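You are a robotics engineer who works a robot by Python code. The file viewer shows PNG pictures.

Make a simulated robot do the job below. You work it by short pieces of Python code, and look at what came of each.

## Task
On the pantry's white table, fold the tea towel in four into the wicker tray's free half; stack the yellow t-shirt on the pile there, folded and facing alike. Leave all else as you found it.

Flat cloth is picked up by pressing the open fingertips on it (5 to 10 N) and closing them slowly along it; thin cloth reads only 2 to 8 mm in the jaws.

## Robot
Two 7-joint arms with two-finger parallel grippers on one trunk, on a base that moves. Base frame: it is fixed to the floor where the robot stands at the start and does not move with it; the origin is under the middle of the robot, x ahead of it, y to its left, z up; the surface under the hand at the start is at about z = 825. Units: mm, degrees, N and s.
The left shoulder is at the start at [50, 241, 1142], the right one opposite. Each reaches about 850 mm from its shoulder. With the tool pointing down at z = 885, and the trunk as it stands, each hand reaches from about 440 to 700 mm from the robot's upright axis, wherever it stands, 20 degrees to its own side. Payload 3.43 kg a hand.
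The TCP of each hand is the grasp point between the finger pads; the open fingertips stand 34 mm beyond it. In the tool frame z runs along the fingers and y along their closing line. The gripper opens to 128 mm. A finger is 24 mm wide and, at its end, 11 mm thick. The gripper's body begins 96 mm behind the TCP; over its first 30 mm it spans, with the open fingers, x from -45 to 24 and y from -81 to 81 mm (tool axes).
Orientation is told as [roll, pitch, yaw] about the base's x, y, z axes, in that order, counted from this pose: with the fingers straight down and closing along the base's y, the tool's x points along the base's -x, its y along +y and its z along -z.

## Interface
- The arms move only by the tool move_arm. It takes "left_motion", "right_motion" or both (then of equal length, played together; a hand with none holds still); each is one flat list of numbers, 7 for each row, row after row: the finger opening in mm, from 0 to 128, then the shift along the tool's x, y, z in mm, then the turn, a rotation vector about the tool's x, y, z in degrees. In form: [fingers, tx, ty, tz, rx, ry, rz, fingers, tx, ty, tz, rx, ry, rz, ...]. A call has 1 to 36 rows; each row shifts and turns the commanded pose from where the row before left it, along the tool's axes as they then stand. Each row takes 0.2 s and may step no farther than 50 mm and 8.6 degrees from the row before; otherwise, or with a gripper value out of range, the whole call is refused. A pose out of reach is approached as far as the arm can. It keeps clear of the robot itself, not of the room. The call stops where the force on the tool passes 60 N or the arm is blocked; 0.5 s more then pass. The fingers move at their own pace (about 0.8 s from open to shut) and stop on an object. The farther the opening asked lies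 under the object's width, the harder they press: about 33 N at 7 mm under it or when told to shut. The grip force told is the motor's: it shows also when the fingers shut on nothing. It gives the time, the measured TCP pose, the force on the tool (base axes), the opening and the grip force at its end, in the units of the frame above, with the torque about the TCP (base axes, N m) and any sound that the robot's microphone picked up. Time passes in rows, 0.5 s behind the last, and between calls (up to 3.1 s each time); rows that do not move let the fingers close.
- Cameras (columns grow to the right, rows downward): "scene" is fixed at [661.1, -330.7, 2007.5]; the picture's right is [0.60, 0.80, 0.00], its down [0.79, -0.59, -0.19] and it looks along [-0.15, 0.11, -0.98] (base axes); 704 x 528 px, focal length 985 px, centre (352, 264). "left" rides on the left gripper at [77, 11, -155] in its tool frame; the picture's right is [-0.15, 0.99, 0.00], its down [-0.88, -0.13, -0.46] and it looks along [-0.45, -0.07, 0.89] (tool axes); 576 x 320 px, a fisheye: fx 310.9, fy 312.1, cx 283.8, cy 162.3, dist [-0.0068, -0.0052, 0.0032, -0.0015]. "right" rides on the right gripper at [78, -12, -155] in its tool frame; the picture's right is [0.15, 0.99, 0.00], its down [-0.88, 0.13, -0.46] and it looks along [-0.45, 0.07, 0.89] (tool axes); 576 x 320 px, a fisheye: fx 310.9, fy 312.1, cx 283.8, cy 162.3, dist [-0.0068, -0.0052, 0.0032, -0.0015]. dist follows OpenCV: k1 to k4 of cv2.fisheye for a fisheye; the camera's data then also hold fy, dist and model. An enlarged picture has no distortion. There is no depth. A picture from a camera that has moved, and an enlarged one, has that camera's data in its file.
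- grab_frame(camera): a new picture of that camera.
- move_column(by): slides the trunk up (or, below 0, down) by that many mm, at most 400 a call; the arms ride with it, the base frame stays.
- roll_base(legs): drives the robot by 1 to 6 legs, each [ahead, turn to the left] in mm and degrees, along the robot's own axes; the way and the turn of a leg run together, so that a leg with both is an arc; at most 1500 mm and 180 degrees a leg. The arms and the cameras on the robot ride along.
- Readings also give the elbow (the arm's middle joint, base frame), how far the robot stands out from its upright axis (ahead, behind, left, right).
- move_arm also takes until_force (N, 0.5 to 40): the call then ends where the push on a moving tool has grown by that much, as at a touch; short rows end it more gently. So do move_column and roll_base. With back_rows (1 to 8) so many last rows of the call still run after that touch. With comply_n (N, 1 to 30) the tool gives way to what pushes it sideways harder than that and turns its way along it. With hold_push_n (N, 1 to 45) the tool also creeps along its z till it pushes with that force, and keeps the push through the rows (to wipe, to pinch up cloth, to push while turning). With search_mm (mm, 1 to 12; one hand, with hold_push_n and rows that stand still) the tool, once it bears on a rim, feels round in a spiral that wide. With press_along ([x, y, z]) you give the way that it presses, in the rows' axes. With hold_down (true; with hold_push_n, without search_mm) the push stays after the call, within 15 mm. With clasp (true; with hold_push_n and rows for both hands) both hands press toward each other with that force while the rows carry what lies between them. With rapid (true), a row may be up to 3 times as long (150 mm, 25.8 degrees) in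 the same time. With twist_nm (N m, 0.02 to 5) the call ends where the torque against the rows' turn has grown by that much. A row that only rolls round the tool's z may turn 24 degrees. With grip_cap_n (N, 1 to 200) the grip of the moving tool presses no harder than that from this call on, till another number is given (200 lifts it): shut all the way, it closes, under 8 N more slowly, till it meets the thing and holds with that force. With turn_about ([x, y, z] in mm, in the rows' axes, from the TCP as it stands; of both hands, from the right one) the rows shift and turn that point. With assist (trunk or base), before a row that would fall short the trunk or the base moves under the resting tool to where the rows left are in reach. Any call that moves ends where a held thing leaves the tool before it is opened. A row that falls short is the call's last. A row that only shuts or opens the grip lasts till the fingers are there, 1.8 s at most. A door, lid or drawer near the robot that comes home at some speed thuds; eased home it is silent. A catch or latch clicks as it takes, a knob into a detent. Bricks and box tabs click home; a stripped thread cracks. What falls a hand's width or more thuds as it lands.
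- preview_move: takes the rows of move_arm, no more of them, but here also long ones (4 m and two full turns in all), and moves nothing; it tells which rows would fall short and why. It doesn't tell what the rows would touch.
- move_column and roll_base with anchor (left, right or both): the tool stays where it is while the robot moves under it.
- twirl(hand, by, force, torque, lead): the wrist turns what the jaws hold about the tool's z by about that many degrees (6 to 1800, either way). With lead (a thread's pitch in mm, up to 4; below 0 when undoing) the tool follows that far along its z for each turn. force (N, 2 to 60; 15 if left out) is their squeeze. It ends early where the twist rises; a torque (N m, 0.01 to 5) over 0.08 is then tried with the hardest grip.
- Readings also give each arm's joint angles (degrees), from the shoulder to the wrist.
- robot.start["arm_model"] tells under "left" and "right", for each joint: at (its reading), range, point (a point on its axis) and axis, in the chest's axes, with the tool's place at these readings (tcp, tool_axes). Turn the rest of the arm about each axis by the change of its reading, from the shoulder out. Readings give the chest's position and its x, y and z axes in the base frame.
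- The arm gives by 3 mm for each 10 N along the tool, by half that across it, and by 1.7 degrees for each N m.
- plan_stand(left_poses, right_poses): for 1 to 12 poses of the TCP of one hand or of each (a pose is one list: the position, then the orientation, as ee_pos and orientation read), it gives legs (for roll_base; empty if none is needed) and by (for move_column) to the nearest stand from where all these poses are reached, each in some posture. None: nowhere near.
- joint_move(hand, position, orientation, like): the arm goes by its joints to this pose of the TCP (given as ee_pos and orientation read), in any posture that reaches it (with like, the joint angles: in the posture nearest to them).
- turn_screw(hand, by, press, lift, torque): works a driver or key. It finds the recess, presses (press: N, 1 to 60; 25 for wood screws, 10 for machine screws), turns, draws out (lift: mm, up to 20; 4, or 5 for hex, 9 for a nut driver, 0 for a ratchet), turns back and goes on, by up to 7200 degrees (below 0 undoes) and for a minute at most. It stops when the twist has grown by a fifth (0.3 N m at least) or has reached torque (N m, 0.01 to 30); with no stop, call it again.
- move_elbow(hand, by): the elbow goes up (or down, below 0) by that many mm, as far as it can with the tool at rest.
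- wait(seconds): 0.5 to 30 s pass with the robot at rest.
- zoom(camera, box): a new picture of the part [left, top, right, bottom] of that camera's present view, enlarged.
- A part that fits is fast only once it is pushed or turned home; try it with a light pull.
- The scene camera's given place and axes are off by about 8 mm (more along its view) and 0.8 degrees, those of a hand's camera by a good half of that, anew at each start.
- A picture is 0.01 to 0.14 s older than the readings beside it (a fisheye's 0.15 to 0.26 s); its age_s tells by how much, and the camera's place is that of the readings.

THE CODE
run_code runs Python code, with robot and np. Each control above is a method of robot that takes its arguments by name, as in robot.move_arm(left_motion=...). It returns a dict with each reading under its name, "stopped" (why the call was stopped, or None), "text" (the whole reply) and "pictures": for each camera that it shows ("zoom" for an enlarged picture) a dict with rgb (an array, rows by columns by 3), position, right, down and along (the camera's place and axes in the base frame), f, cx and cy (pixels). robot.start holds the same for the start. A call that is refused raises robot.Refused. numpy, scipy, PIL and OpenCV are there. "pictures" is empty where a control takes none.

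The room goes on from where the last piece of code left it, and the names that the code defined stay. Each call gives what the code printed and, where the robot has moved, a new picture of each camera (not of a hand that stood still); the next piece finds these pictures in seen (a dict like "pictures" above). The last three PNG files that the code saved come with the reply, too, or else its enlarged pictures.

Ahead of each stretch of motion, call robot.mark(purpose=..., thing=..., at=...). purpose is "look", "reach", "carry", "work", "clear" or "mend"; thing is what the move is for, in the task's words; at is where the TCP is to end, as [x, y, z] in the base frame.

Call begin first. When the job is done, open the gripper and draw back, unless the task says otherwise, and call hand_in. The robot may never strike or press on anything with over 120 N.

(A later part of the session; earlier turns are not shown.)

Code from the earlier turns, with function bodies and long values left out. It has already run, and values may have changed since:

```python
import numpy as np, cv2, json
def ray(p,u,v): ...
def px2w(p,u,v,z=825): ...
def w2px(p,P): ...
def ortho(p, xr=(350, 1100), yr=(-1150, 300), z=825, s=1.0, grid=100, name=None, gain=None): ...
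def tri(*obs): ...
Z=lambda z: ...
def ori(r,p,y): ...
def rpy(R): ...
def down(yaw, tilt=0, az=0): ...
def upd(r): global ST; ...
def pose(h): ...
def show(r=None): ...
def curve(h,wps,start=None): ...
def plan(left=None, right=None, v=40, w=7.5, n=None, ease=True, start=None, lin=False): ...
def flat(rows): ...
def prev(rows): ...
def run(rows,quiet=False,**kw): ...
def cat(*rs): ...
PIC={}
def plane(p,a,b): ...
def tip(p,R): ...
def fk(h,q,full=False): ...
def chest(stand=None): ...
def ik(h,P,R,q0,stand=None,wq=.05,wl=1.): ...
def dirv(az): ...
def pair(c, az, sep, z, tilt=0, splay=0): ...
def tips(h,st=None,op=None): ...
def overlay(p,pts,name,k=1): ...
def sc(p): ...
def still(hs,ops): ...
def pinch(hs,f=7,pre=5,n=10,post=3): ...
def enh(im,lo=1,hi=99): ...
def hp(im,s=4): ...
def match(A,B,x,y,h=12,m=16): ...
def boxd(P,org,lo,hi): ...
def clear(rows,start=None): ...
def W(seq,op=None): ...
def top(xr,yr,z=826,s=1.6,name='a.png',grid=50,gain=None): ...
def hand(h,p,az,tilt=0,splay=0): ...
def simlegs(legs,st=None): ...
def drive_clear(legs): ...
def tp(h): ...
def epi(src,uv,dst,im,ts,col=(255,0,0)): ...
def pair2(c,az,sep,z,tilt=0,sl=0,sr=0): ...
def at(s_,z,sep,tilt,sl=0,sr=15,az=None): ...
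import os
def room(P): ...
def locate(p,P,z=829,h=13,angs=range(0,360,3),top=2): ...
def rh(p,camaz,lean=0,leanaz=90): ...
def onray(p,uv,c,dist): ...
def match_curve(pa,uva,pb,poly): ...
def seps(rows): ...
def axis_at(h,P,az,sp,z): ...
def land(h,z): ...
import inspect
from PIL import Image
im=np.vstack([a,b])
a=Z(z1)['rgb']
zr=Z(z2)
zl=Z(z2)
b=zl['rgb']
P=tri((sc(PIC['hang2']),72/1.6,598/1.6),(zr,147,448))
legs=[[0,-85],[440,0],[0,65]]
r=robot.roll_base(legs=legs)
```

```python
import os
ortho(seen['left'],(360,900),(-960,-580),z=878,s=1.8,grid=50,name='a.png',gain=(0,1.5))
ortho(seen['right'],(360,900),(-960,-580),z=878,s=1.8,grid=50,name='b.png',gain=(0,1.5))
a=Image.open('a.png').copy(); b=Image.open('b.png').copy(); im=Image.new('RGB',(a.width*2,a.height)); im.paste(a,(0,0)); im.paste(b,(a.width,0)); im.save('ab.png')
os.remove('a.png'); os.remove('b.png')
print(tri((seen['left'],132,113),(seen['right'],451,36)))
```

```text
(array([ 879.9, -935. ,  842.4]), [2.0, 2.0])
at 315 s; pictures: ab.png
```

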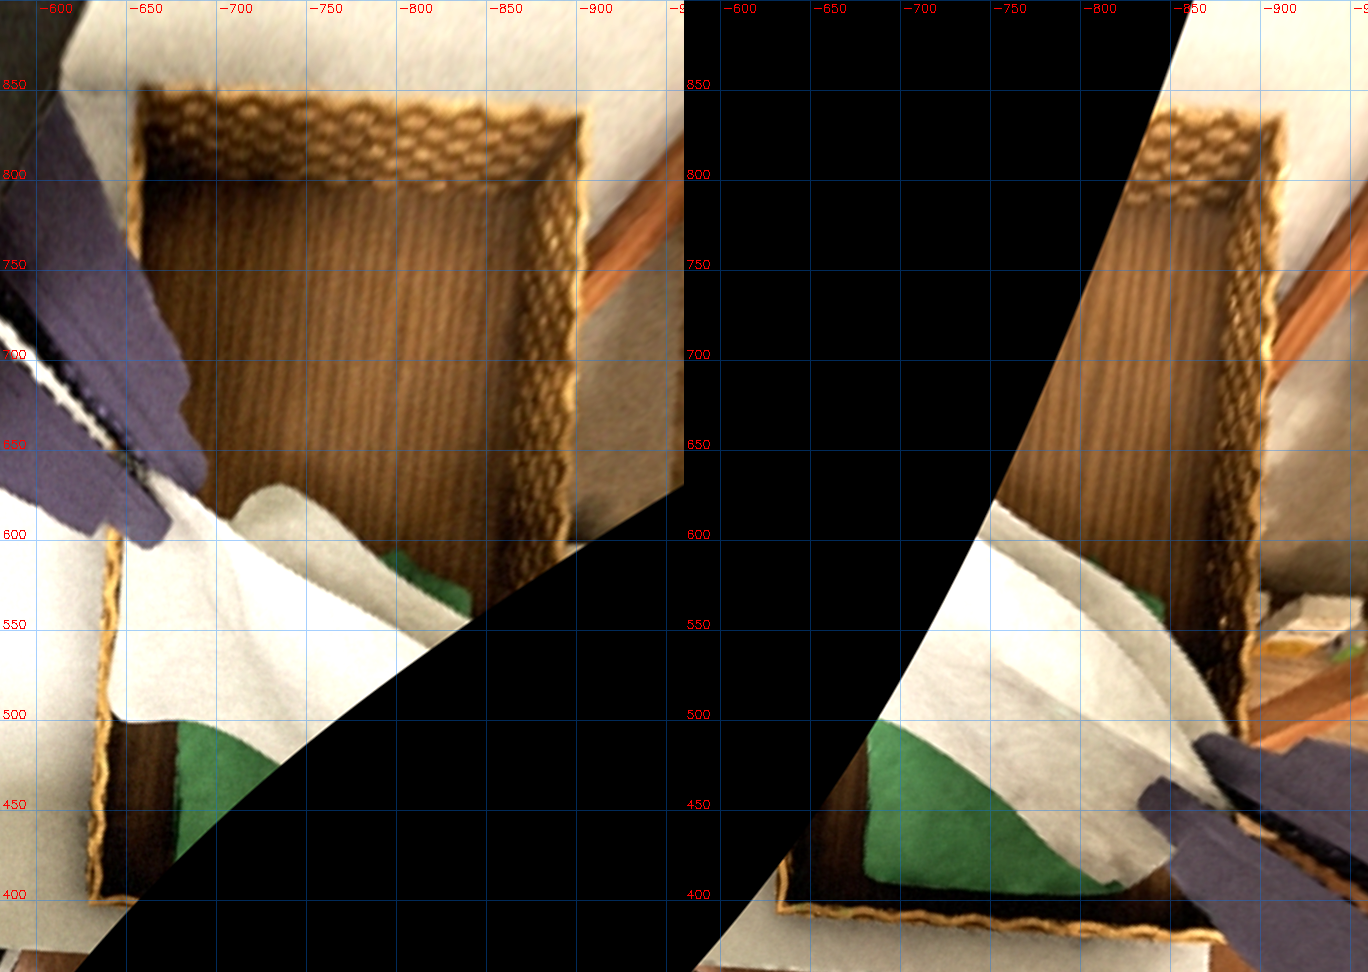

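```python
sep=166
seq=[pair((620,-748),-18,sep,1035,48,8),pair((735,-766),-5,sep,1000,70,8),pair((803,-771),-3.5,sep,962,74,8)]
rows=plan(**W(seq,0),v=24,w=5)
print(clear(rows)); print(prev(rows)['text'][:400]); print(seps(rows))
seq2=[pair((768,-769),-3.5,sep,928,68,8),pair((728,-766),-3.5,sep,890,57,8),pair((690,-764),-3.5,sep,852,44,8)]
rows2=plan(**W(seq+seq2,0),v=24,w=5); print(clear(rows2)); print(prev(rows2)['text'][:400])
```

```text
CLEAR {'left': (40, 15, 'body low', 918), 'right': (40, 15, 'body low', 918)}
{'left': (40, 15, 'body low', 918), 'right': (40, 15, 'body low', 918)}
PREVIEW 18 every row is in reach
every row is in reach
[170. 169. 169. 169. 169. 169. 169. 169. 169. 169. 169. 169. 169. 169.
 169. 170. 169. 169.]
CLEAR {'left': (34, 15, 'body low', 887), 'right': (34, 15, 'body low', 887)}
{'left': (34, 15, 'body low', 887), 'right': (34, 15, 'body low', 887)}
PREVIEW 25 every row is in reach
every row is in reach
at 315 s; pictures: scene
```

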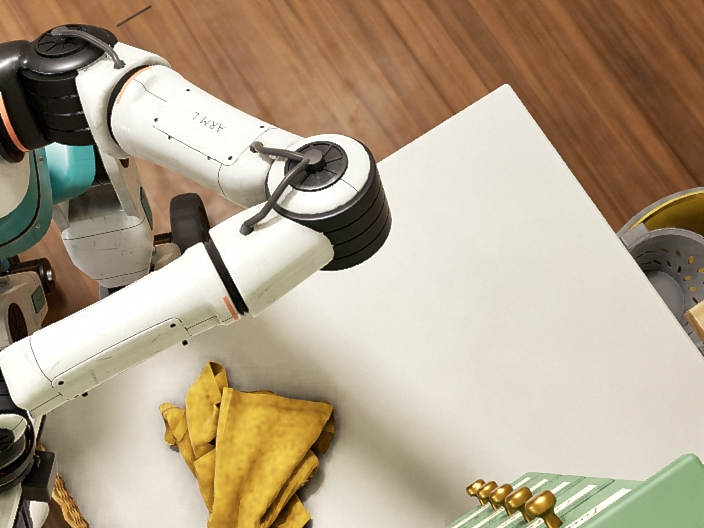

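```python
robot.mark(purpose='carry',thing='tea towel',at=[float(x) for x in seq[-1]['left'][0]])
r=run(rows)
```

```text
stopped: None
left [776.5, -681.9, 970.9] [-74.1, 2.3, 79.0] F [-4.8, -0.3, -6.5] open 3.9 gf 33.4 q [101.9, 21.7, -125.1, 95.4, -161.0, 74.1, 30.8] elb [546.0, -377.0, 1188.0]
right [765.7, -856.6, 970.4] [74.0, 2.2, -85.8] F [-0.6, -3.0, 3.2] open 4.3 gf 32.8 q [77.2, 20.6, -88.2, 70.6, -163.6, 22.3, -20.5] elb [262.0, -986.0, 1073.0]
t 319.5 base [91.7, -541.6, -24.9] chest [93.7, -542.2, 1138.3] out [780.0, 280.0, 410.0, 400.0]
at 320 s; pictures: scene, right, left
```

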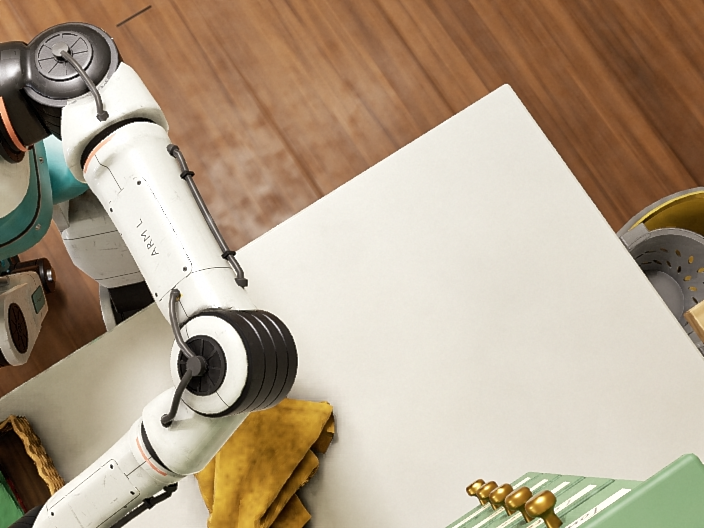

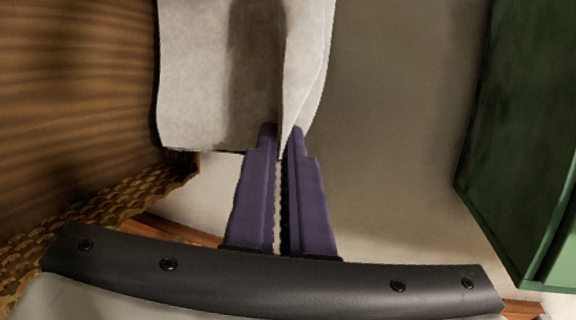

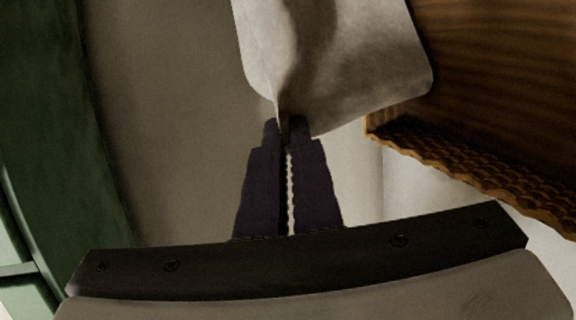

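```python
for h,px in [('left',(432,93)),('right',(163,148))]:
    p=seen[h]; o=np.array(p['position']); d=ray(p,*px)
    d=d[1] if isinstance(d,tuple) else d
    print(h,tp(h))
    for t in range(180,300,15):
        P=o+d*t; print('  ',t,P.round(),np.linalg.norm(P-tp(h)).round())
z2=robot.zoom(camera='right',box=[130,0,360,200]); zr=Z(z2)
z1=robot.zoom(camera='left',box=[215,0,455,200]); zl=Z(z1)
Image.fromarray(np.hstack([np.clip(zl['rgb']*1.9,0,255).astype('uint8'),np.clip(zr['rgb']*1.4,0,255).astype('uint8')])).save('ab.png')
```

```text
left [ 808.52710132 -688.50624652  961.59289046]
   180 [ 748. -709.  889.] 97.0
   195 [ 759. -707.  879.] 98.0
   210 [ 771. -706.  869.] 101.0
   225 [ 782. -704.  859.] 107.0
   240 [ 793. -703.  850.] 114.0
   255 [ 804. -701.  840.] 122.0
   270 [ 816. -700.  830.] 132.0
   285 [ 827. -698.  820.] 143.0
right [ 798.26877898 -853.84757175  961.03523761]
   180 [ 744. -856.  906.] 78.0
   195 [ 755. -861.  898.] 77.0
   210 [ 766. -867.  889.] 80.0
   225 [ 777. -872.  881.] 85.0
   240 [ 789. -877.  873.] 92.0
   255 [ 800. -883.  864.] 101.0
   270 [ 811. -888.  856.] 111.0
   285 [ 822. -893.  848.] 122.0
at 320 s; pictures: ab.png
```

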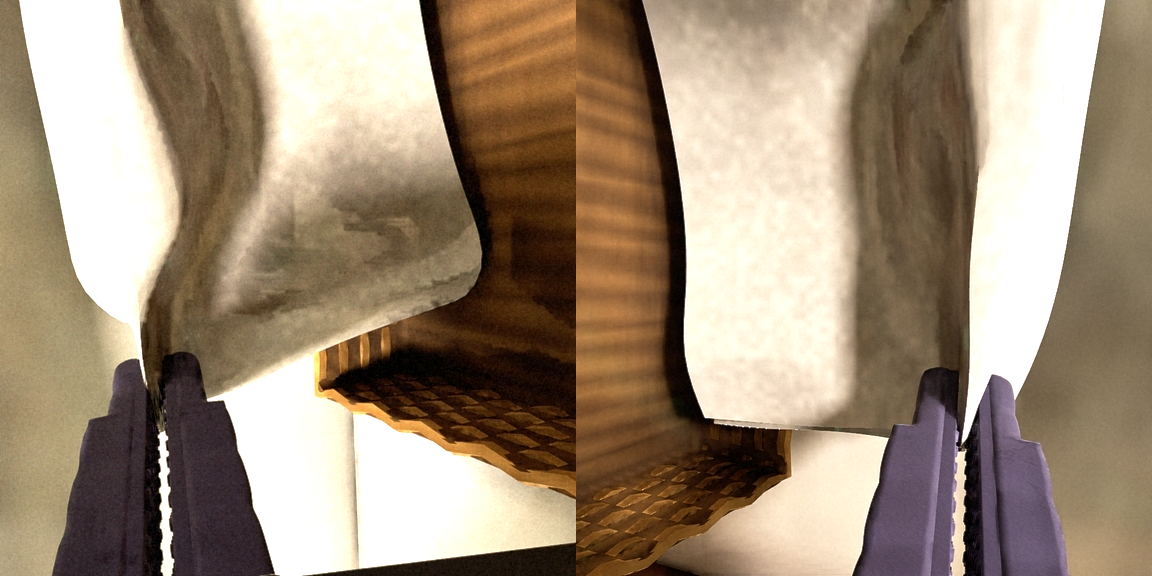

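```python
seq2=[pair((796,-765),-3.5,sep,937,71,8),pair((766,-762),-3.5,sep,914,65,8),pair((728,-759),-3.5,sep,886,55,8),pair((692,-757),-3.5,sep,853,42,8)]
rows=plan(**W(seq2,0),v=14,w=4)
print(clear(rows)); print(prev(rows)['text'][:100])
robot.mark(purpose='carry',thing='tea towel',at=[float(x) for x in seq2[-1]['left'][0]])
r=run(rows)
```

```text
CLEAR {'left': (50, 0, 'body low', 893), 'right': (50, 0, 'body low', 893)}
{'left': (50, 0, 'body low', 893), 'right': (50, 0, 'body low', 893)}
PREVIEW 13 every row is in reach
every row is in reach
stopped: None
left [674.3, -667.3, 878.3] [-42.3, 5.8, 80.9] F [-2.2, -0.7, -4.4] open 3.9 gf 33.4 q [100.3, 26.0, -118.9, 104.4, -133.2, 67.9, 23.1] elb [548.0, -355.0, 1181.0]
right [663.7, -842.7, 878.9] [42.5, 6.0, -88.1] F [0.8, 0.6, 4.4] open 4.3 gf 32.9 q [86.5, 25.7, -100.8, 83.1, -117.6, 40.2, -42.2] elb [249.0, -1009.0, 1118.0]
t 323.1 base [91.7, -541.6, -24.9] chest [93.6, -542.1, 1139.3] out [680.0, 280.0, 430.0, 420.0]
at 324 s; pictures: scene, right, left
```

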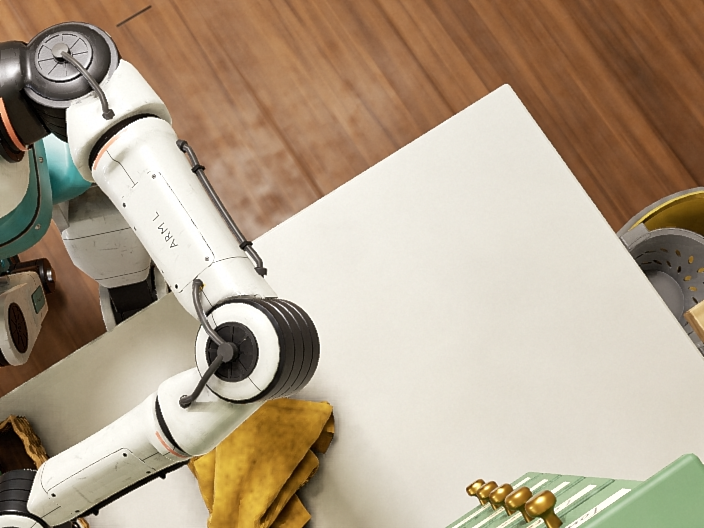

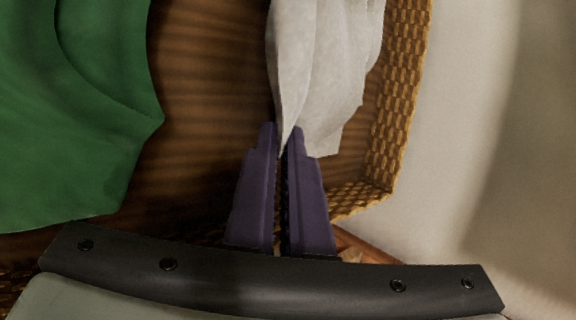

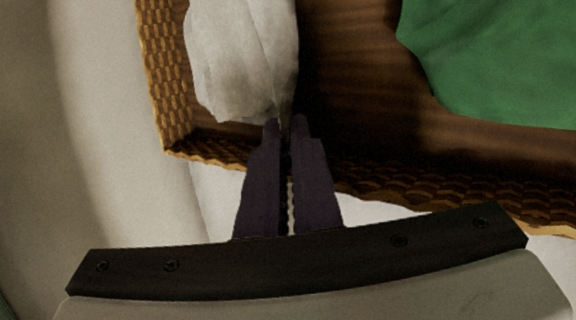

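```python
def both_ortho(xr,yr,z,s=2.0,gl=(0,1.8),gr=(0,1.5),name='ab.png',pics=None):
    pics=pics or (seen['left'],seen['right'])
    ortho(pics[0],xr,yr,z=z,s=s,grid=50,name='_a.png',gain=gl)
    ortho(pics[1],xr,yr,z=z,s=s,grid=50,name='_b.png',gain=gr)
    a=Image.open('_a.png').copy(); b=Image.open('_b.png').copy(); im=Image.new('RGB',(a.width*2,a.height)); im.paste(a,(0,0)); im.paste(b,(a.width,0))
    os.remove('_a.png'); os.remove('_b.png'); im.save(name)
both_ortho((560,880),(-930,-620),838)
z2=robot.zoom(camera='right',box=[230,0,440,210]); zr=Z(z2)
z1=robot.zoom(camera='left',box=[130,0,340,210]); zl=Z(z1)
Image.fromarray(np.hstack([np.clip(zl['rgb']*1.7,0,255).astype('uint8'),np.clip(zr['rgb']*1.4,0,255).astype('uint8')])).save('c.png')
```

```text
at 325 s; pictures: ab.png, c.png
```

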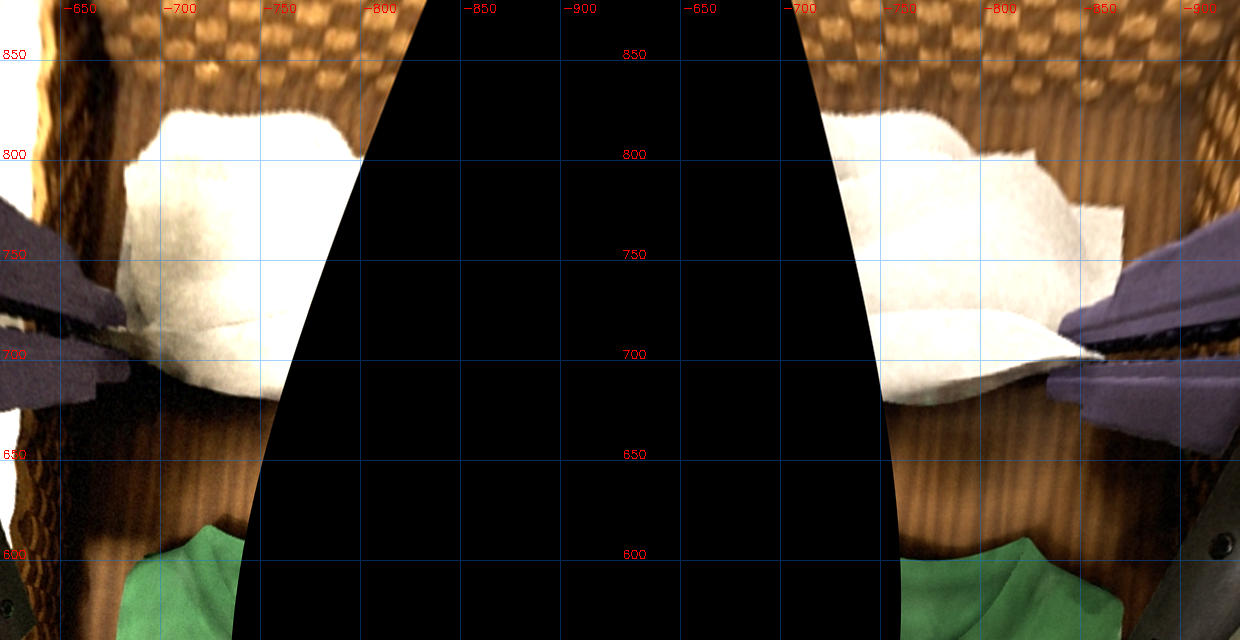

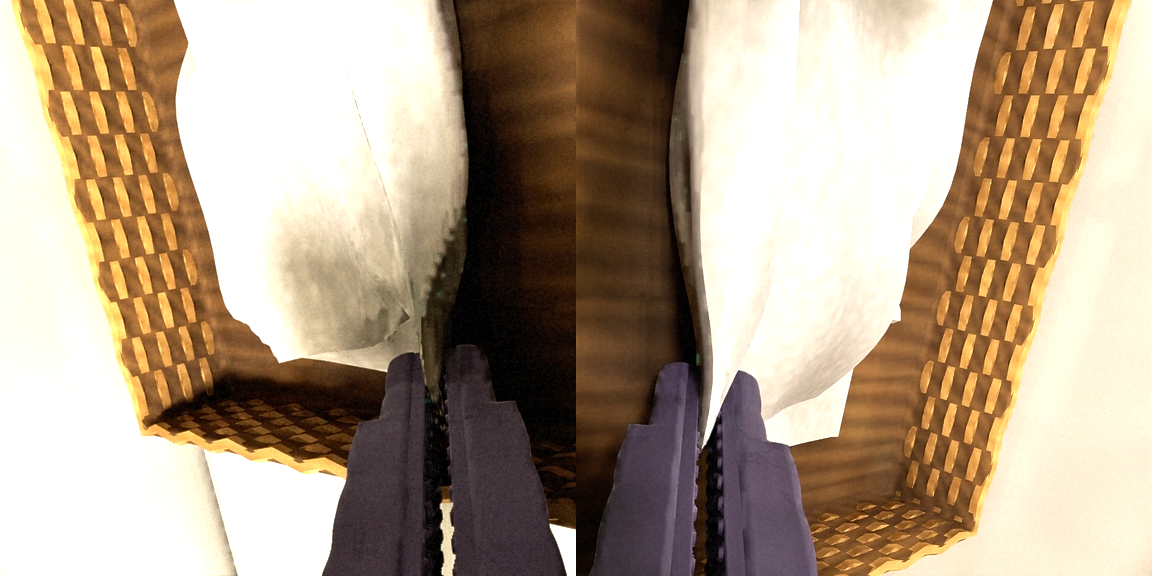

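```python
z2=robot.zoom(camera='right',box=[250,0,410,170]); zr=Z(z2)
z1=robot.zoom(camera='left',box=[165,0,325,160]); zl=Z(z1)
f=lambda im,a,b: np.clip((im.astype(float)-a)*b,0,255).astype('uint8')
Image.fromarray(np.hstack([f(zl['rgb'],40,1.6),f(zr['rgb'],80,2.0)])).resize((1536,768),Image.LANCZOS).save('c.png')
both_ortho((640,860),(-900,-650),840,s=3,gl=(40,1.6),gr=(80,2.0))
```

```text
at 325 s; pictures: c.png, ab.png
```

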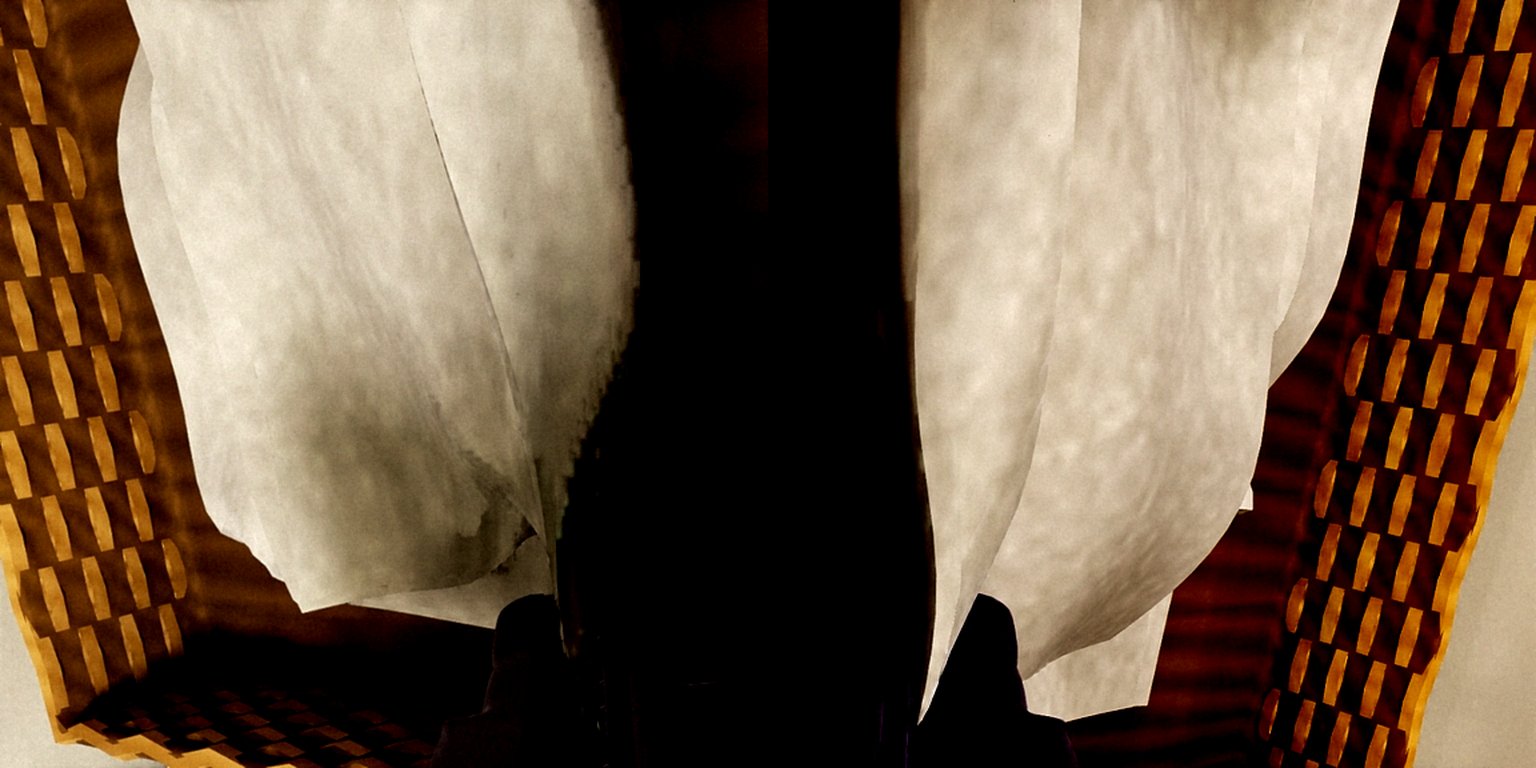

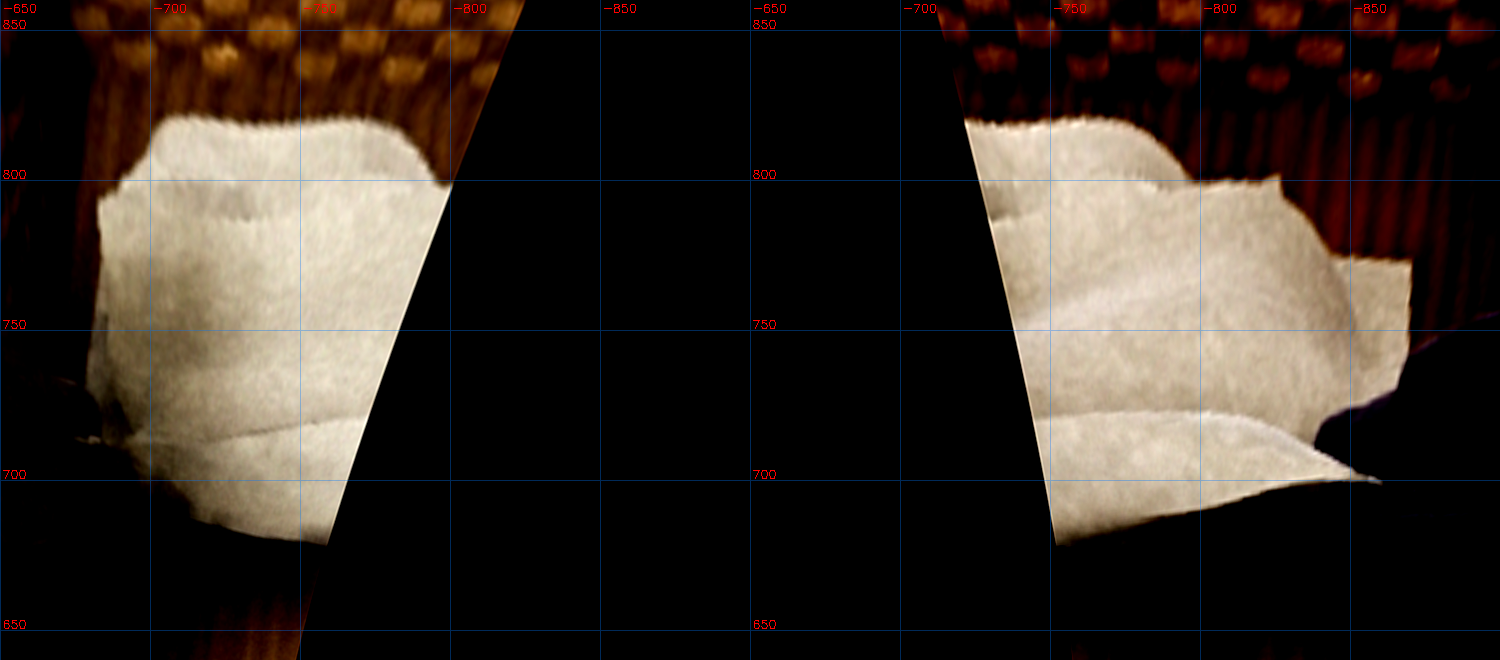

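```python
e=pair((671,-757),-3.5,sep,851,43,8)
rows=plan(**W([e],0),v=9,w=4)
robot.mark(purpose='carry',thing='tea towel',at=[float(x) for x in e['left'][0]])
rows=cat(rows,still(['left','right'],[20,20,20]))
print(clear(rows))
r=run(rows)
def back(h,d,up=0):
    P,Rr=e[h]; return (P-Rr.apply([0,0,1])*d+np.array([0,0,up]),Rr)
rows=plan(left=[(*back('left',40,-8),20),(*back('left',90,10),20)],right=[(*back('right',40,-8),20),(*back('right',90,10),20)],v=14)
robot.mark(purpose='clear',thing='tea towel',at=[float(x) for x in back('left',90,10)[0]])
print(clear(rows)); r=run(rows)
```

```text
CLEAR {'left': (119, 0, 'body low', 888), 'right': (119, 0, 'body low', 888)}
{'left': (119, 0, 'body low', 888), 'right': (119, 0, 'body low', 888)}
stopped: None
left [653.7, -667.8, 875.6] [-43.3, 5.9, 80.9] F [-2.3, 0.8, -4.4] open 19.9 gf 0.0 q [99.7, 25.1, -118.9, 108.0, -135.6, 71.4, 27.2] elb [548.0, -360.0, 1178.0]
right [642.6, -843.2, 875.4] [43.4, 5.7, -87.9] F [1.8, -2.0, 2.3] open 20.3 gf 0.1 q [85.8, 29.4, -101.0, 89.6, -123.4, 40.8, -37.3] elb [233.0, -1022.0, 1115.0]
t 330.9 base [91.7, -541.6, -24.9] chest [93.6, -542.2, 1139.3] out [660.0, 280.0, 420.0, 440.0]
CLEAR {'left': (130, 8, 'body low', 891), 'right': (131, 8, 'body low', 891)}
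{'left': (130, 8, 'body low', 891), 'right': (131, 8, 'body low', 891)}
stopped: None
left [593.9, -651.9, 950.7] [-43.3, 5.9, 80.9] F [-2.7, 0.9, -5.1] open 19.9 gf 0.0 q [109.1, 27.1, -113.0, 122.2, -125.8, 81.8, 29.9] elb [539.0, -346.0, 1225.0]
right [581.7, -852.4, 951.3] [43.1, 6.0, -88.0] F [0.9, -1.7, 0.6] open 20.3 gf 0.0 q [93.7, 40.9, -97.5, 106.9, -117.9, 49.6, -36.6] elb [182.0, -1056.0, 1152.0]
t 333.2 base [91.7, -541.6, -24.9] chest [93.7, -542.2, 1138.8] out [610.0, 280.0, 430.0, 490.0]
at 333 s; pictures: scene, right, left
```

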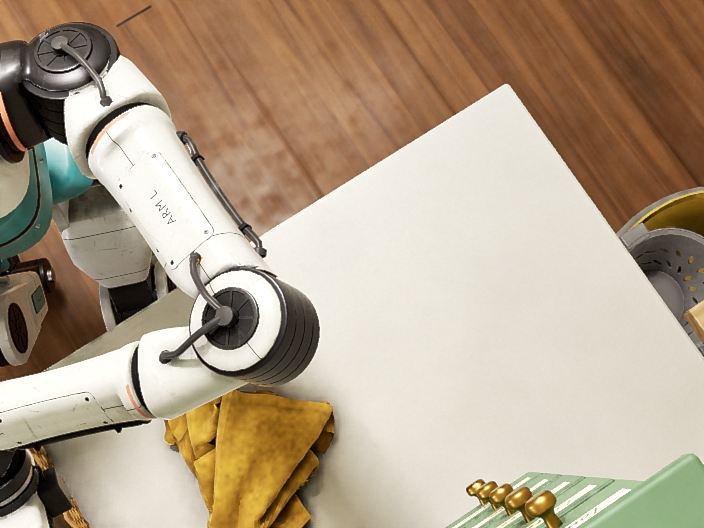

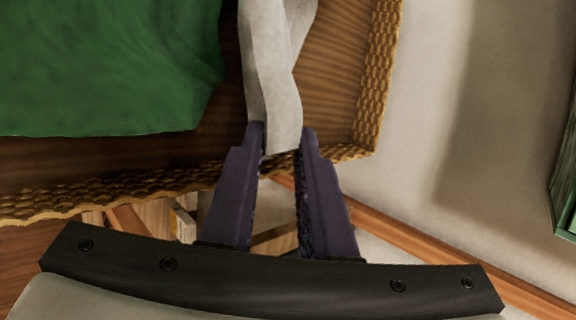

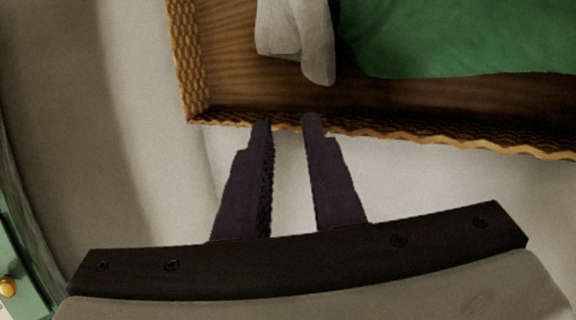

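```python
z2=robot.zoom(camera='right',box=[190,0,390,200]); zr=Z(z2)
z1=robot.zoom(camera='left',box=[210,0,380,150]); zl=Z(z1)
Image.fromarray(np.hstack([f(zl['rgb'],20,1.9),f(zr['rgb'],30,1.5)])).resize((1536,768),Image.LANCZOS).save('c.png')
both_ortho((560,860),(-920,-620),840,s=2.4,gl=(20,1.9),gr=(30,1.5))
print(tp('left'),tp('right'))
```

```text
[ 616.5220621  -658.09941533  926.08680118] [ 604.82659316 -848.99584664  926.61047938]
at 333 s; pictures: c.png, ab.png
```

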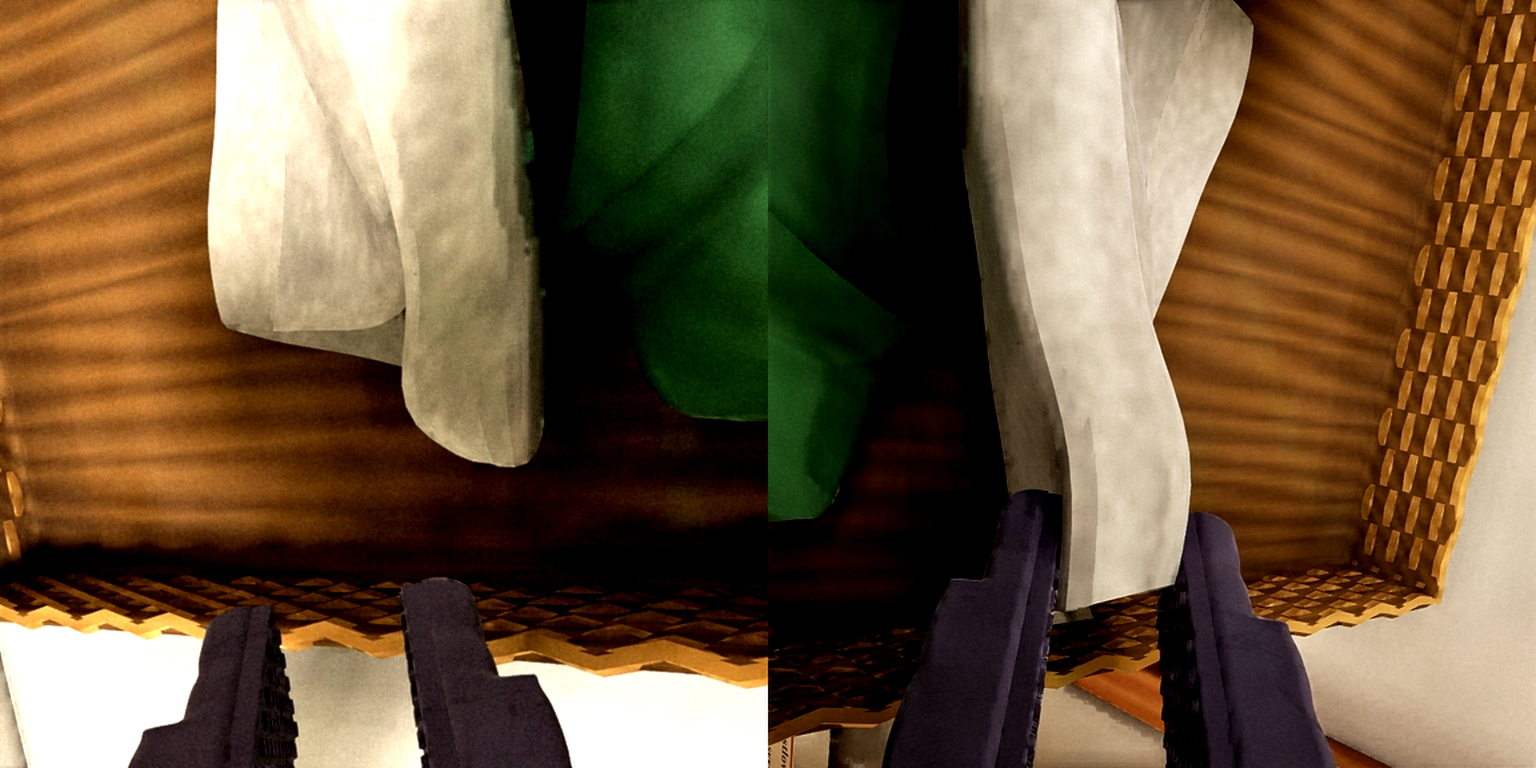

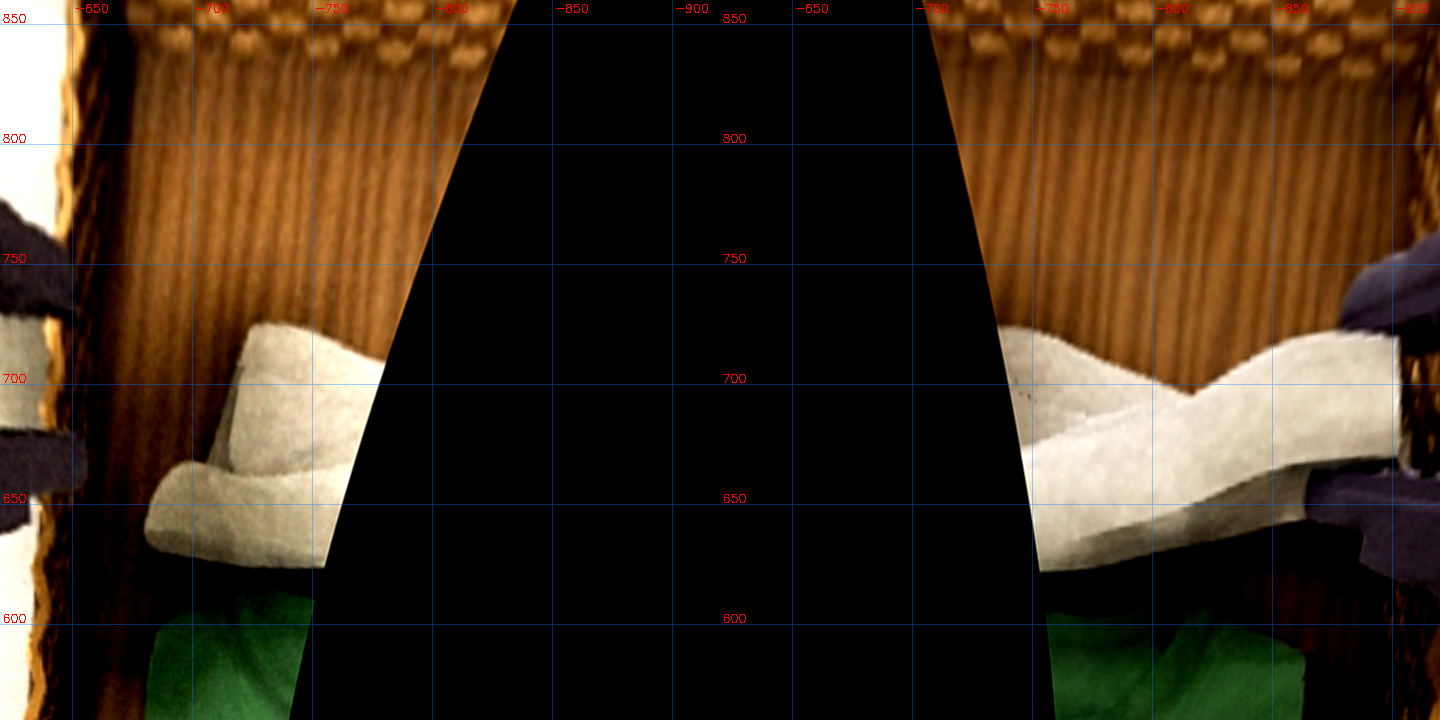

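```python
k=576/768
def along(p,u,v,ts,ref=None):
    o=np.array(p['position']); d=ray(p,u,v); d=d[1] if isinstance(d,tuple) else d
    for t in ts:
        P=o+d*t; print('  ',t,P.round(), '' if ref is None else np.linalg.norm(P-ref).round())
TR=tp('right')
print('ridge left end'); along(zl,500*k,462*k,range(200,300,15),TR)
print('ridge left end far crease'); along(zl,405*k,400*k,range(200,300,15),TR)
print('far corner'); along(zl,225*k,325*k,range(260,340,15),TR)
PIC['m1L']=seen['left']; PIC['m1R']=seen['right']
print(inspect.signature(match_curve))
# side by side orthos at several heights for the overlap
ims=[]
for z in (850,870,890,910):
    ortho(seen['left'],(590,760),(-800,-660),z=z,s=2.4,grid=50,name='_a.png',gain=(20,1.9)); a=np.array(Image.open('_a.png'))
    ortho(seen['right'],(590,760),(-800,-660),z=z,s=2.4,grid=50,name='_a.png',gain=(30,1.5)); b=np.array(Image.open('_a.png'))
    ims.append(np.vstack([a,b]))
os.remove('_a.png'); Image.fromarray(np.hstack(ims)).save('ab.png')
```

```text
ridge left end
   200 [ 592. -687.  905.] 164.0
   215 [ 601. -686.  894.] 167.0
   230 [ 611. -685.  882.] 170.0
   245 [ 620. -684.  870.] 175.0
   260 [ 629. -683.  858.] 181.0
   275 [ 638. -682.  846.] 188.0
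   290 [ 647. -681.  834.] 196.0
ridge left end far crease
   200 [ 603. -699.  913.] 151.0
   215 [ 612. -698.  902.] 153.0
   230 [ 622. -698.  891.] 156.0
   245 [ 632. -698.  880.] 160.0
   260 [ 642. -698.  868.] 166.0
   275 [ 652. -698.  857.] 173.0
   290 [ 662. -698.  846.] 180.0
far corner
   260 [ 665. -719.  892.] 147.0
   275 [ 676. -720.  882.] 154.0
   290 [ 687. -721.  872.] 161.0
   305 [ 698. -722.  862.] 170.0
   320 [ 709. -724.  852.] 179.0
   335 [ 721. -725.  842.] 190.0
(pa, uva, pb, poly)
at 333 s; pictures: ab.png
```

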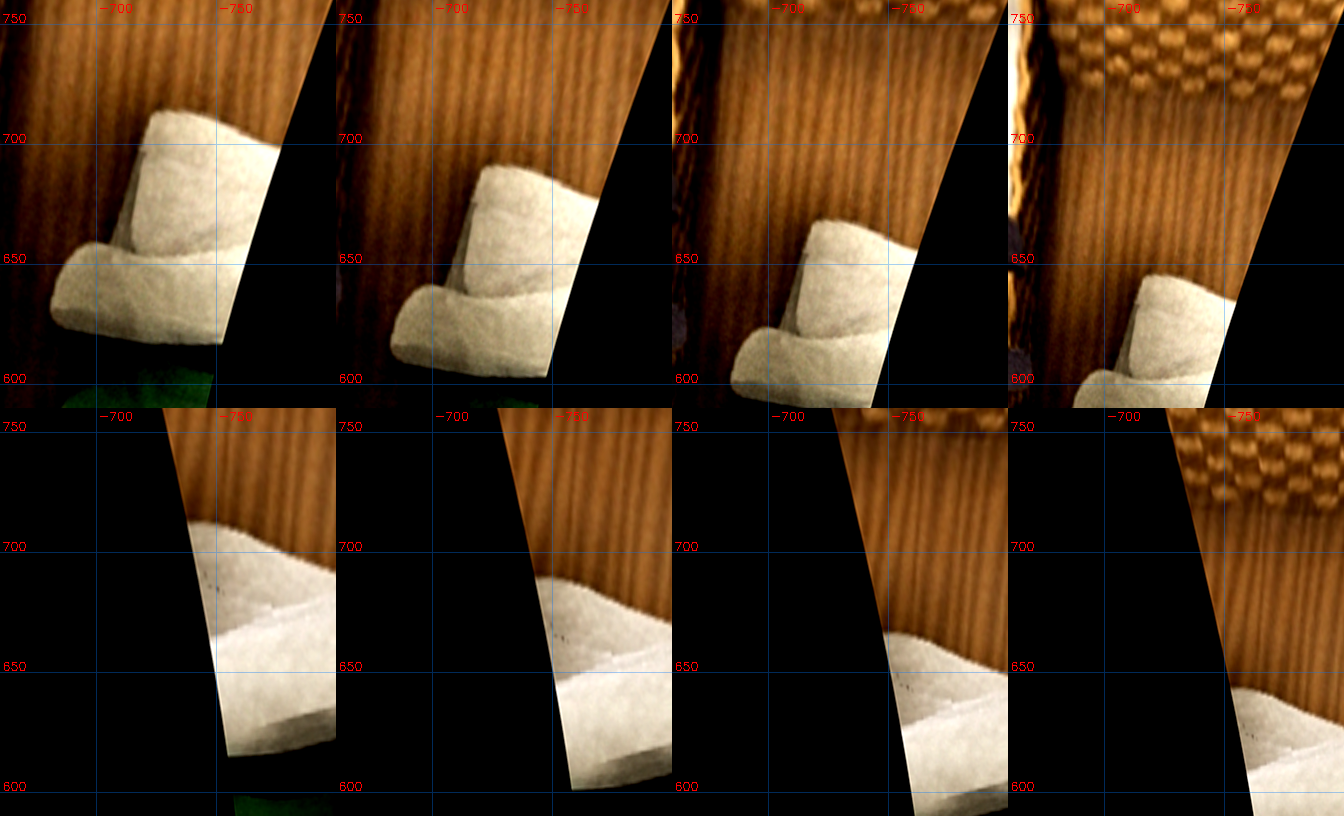

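```python
Lw=hand('left',(634,-688,915),-6,18,16)
Rw=back('right',90,10)
rows=plan(left=[(*Lw,62)],right=[(*Rw,0)],v=14,w=5)
print(clear(rows), prev(rows)['text'][:100], len(rows['left']))
print(np.array(rows['right']).reshape(-1,7).round(1))
```

```text
CLEAR {'left': (59, 6, 'body low', 967), 'right': (130, 0, 'body low', 964)}
PREVIEW 7 every row is in reach
{'left': (59, 6, 'body low', 967), 'right': (130, 0, 'body low', 964)} every row is in reach 7
[[18.5  0.  -0.   0.  -0.  -0.  -0. ]
 [15.6  0.1 -0.1  0.  -0.  -0.  -0. ]
 [11.9  0.1 -0.1  0.  -0.  -0.  -0. ]
 [ 8.1  0.1 -0.1  0.  -0.  -0.  -0. ]
 [ 4.4  0.1 -0.1  0.  -0.  -0.  -0. ]
 [ 1.5  0.1 -0.1  0.  -0.  -0.  -0. ]
 [ 0.   0.  -0.   0.  -0.  -0.  -0. ]]
at 333 s; pictures: scene
```

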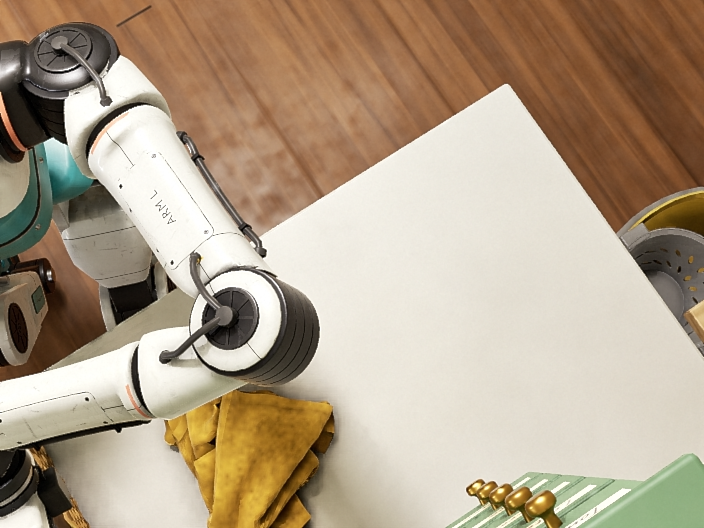

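```python
a=np.array(rows['right']).reshape(-1,7); a[:]=0; rows['right']=a if isinstance(rows['right'],np.ndarray) else a.tolist()
robot.mark(purpose='mend',thing='tea towel',at=[float(x) for x in Lw[0]])
r=run(rows)
```

```text
stopped: None
left [624.3, -677.7, 946.5] [-18.6, 15.2, 79.4] F [-1.1, 1.8, -1.4] open 62.0 gf 0.0 q [104.4, 34.6, -104.1, 102.2, -96.9, 64.8, -2.7] elb [543.0, -308.0, 1200.0]
right [581.8, -852.0, 951.1] [43.1, 5.9, -88.0] F [0.8, -2.0, 0.6] open 3.1 gf 8.1 q [93.7, 40.8, -97.5, 106.9, -117.9, 49.6, -36.6] elb [183.0, -1056.0, 1152.0]
t 334.9 base [91.7, -541.6, -24.9] chest [93.7, -542.2, 1138.8] out [610.0, 280.0, 470.0, 490.0]
at 335 s; pictures: scene, right, left
```

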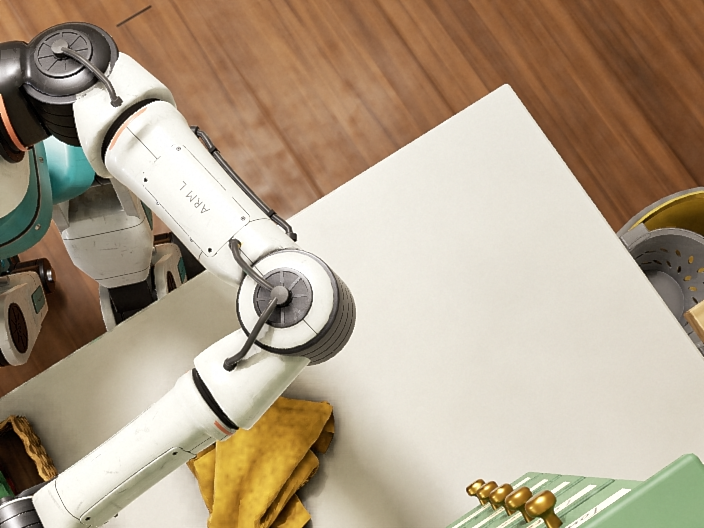

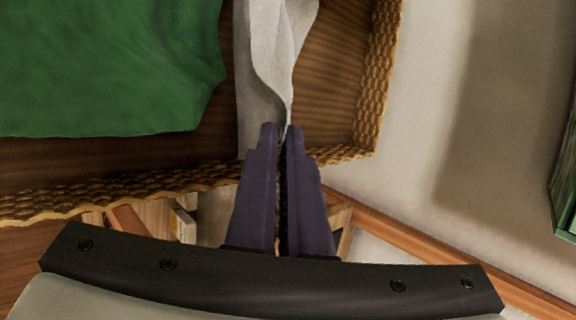

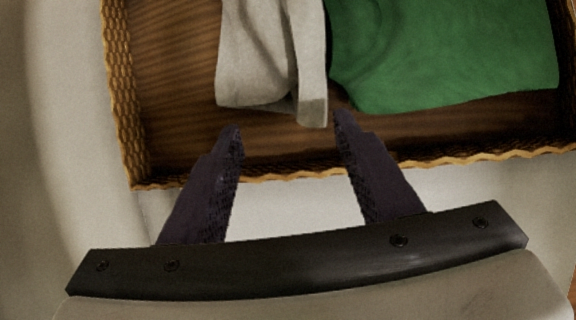

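```python
zl0=zl
z1=robot.zoom(camera='left',box=[200,0,370,160]); zl=Z(z1)
z2=robot.zoom(camera='right',box=[190,0,390,200]); zr=Z(z2)
Image.fromarray(np.hstack([f(zl['rgb'],20,1.7),f(zr['rgb'],30,1.5)])).resize((1536,768),Image.LANCZOS).save('c.png')
print(tri((PIC['m1L'],325,86),(seen['left'],315,127)))
print(tri((PIC['m1L'],258,55),(seen['left'],218,105)))
```

```text
(array([ 627.6, -684.3,  860.4]), [2.0, 2.0])
(array([ 726.4, -725.2,  838.3]), [1.8, 1.8])
at 335 s; pictures: c.png
```

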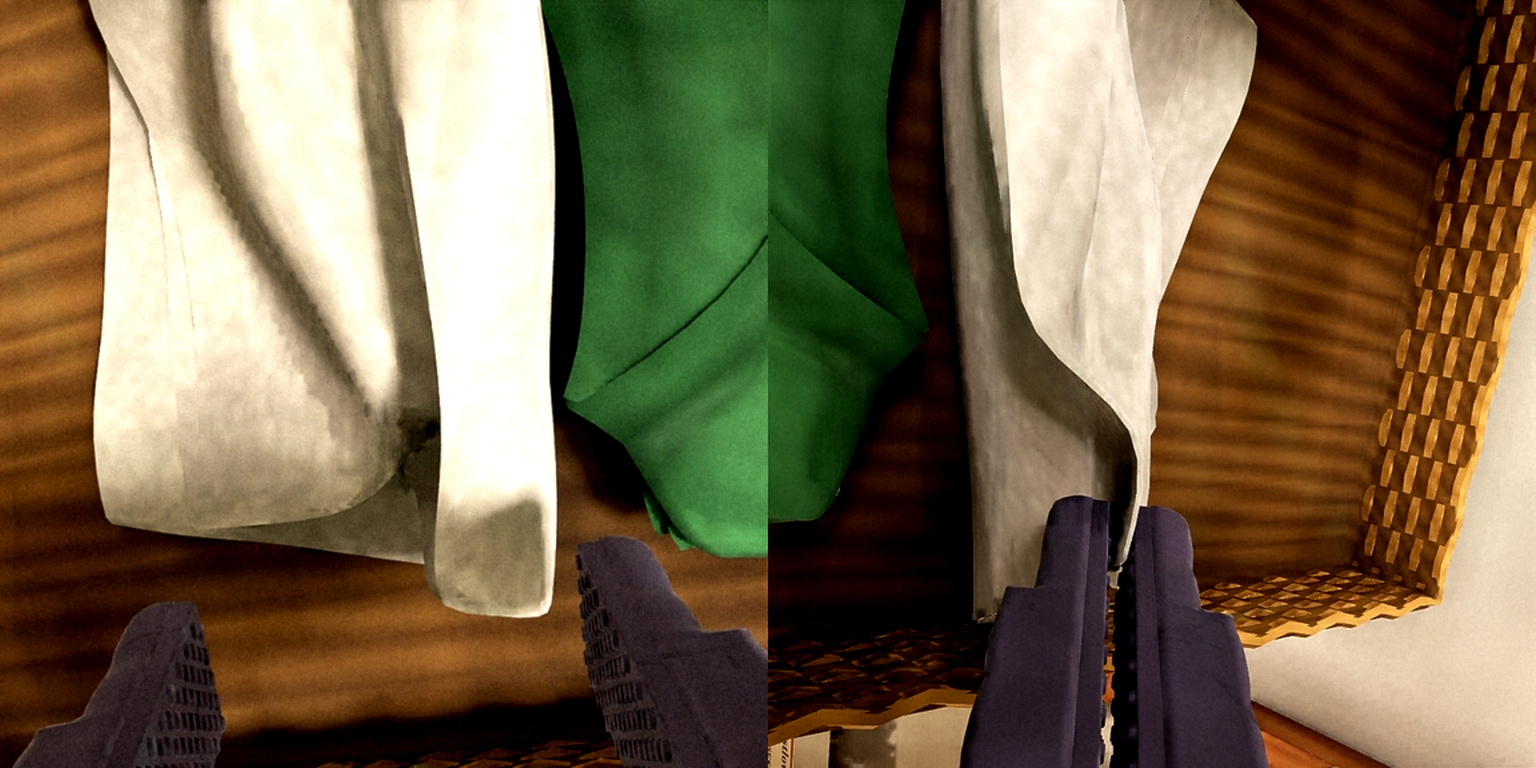

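```python
Lw=hand('left',(634,-695,843),-4,12,12)
rows=plan(left=[(*hand('left',(634,-693,885),-5,14,14),50),(*Lw,48)],v=14,w=4)
print(clear(rows), prev(rows)['text'][:100], len(rows['left']))
robot.mark(purpose='mend',thing='tea towel',at=[float(x) for x in Lw[0]])
r=run(rows,until_force=12)
g=robot.grab_frame(camera='left')['pictures']['left']
Image.fromarray(f(g['rgb'],10,1.6)).resize((1152,640),Image.LANCZOS).save('c.png')
```

```text
CLEAR {'left': (61, 0, 'body low', 942)}
PREVIEW 7 every row is in reach
{'left': (61, 0, 'body low', 942)} every row is in reach 7
stopped: stopped in row 5 (left hand): the force on the tool changed by as much as was asked; the commanded pose now lies on the row's line, as far along as the tool got
left [627.4, -686.0, 905.2] [-13.5, 12.9, 82.2] F [0.2, 1.1, -0.5] open 48.0 gf 0.1 q [100.7, 30.0, -106.1, 94.9, -93.8, 64.2, -4.7] elb [548.0, -334.0, 1184.0]
right [581.6, -852.0, 951.3] [43.1, 5.9, -88.0] F [2.3, -2.8, 1.5] open 3.1 gf 8.5 q [93.8, 40.8, -97.5, 106.9, -117.8, 49.6, -36.6] elb [183.0, -1056.0, 1152.0]
t 337.6 base [91.7, -541.6, -24.9] chest [93.5, -542.1, 1138.0] out [610.0, 280.0, 450.0, 490.0]
at 338 s; pictures: scene, left, c.png
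```

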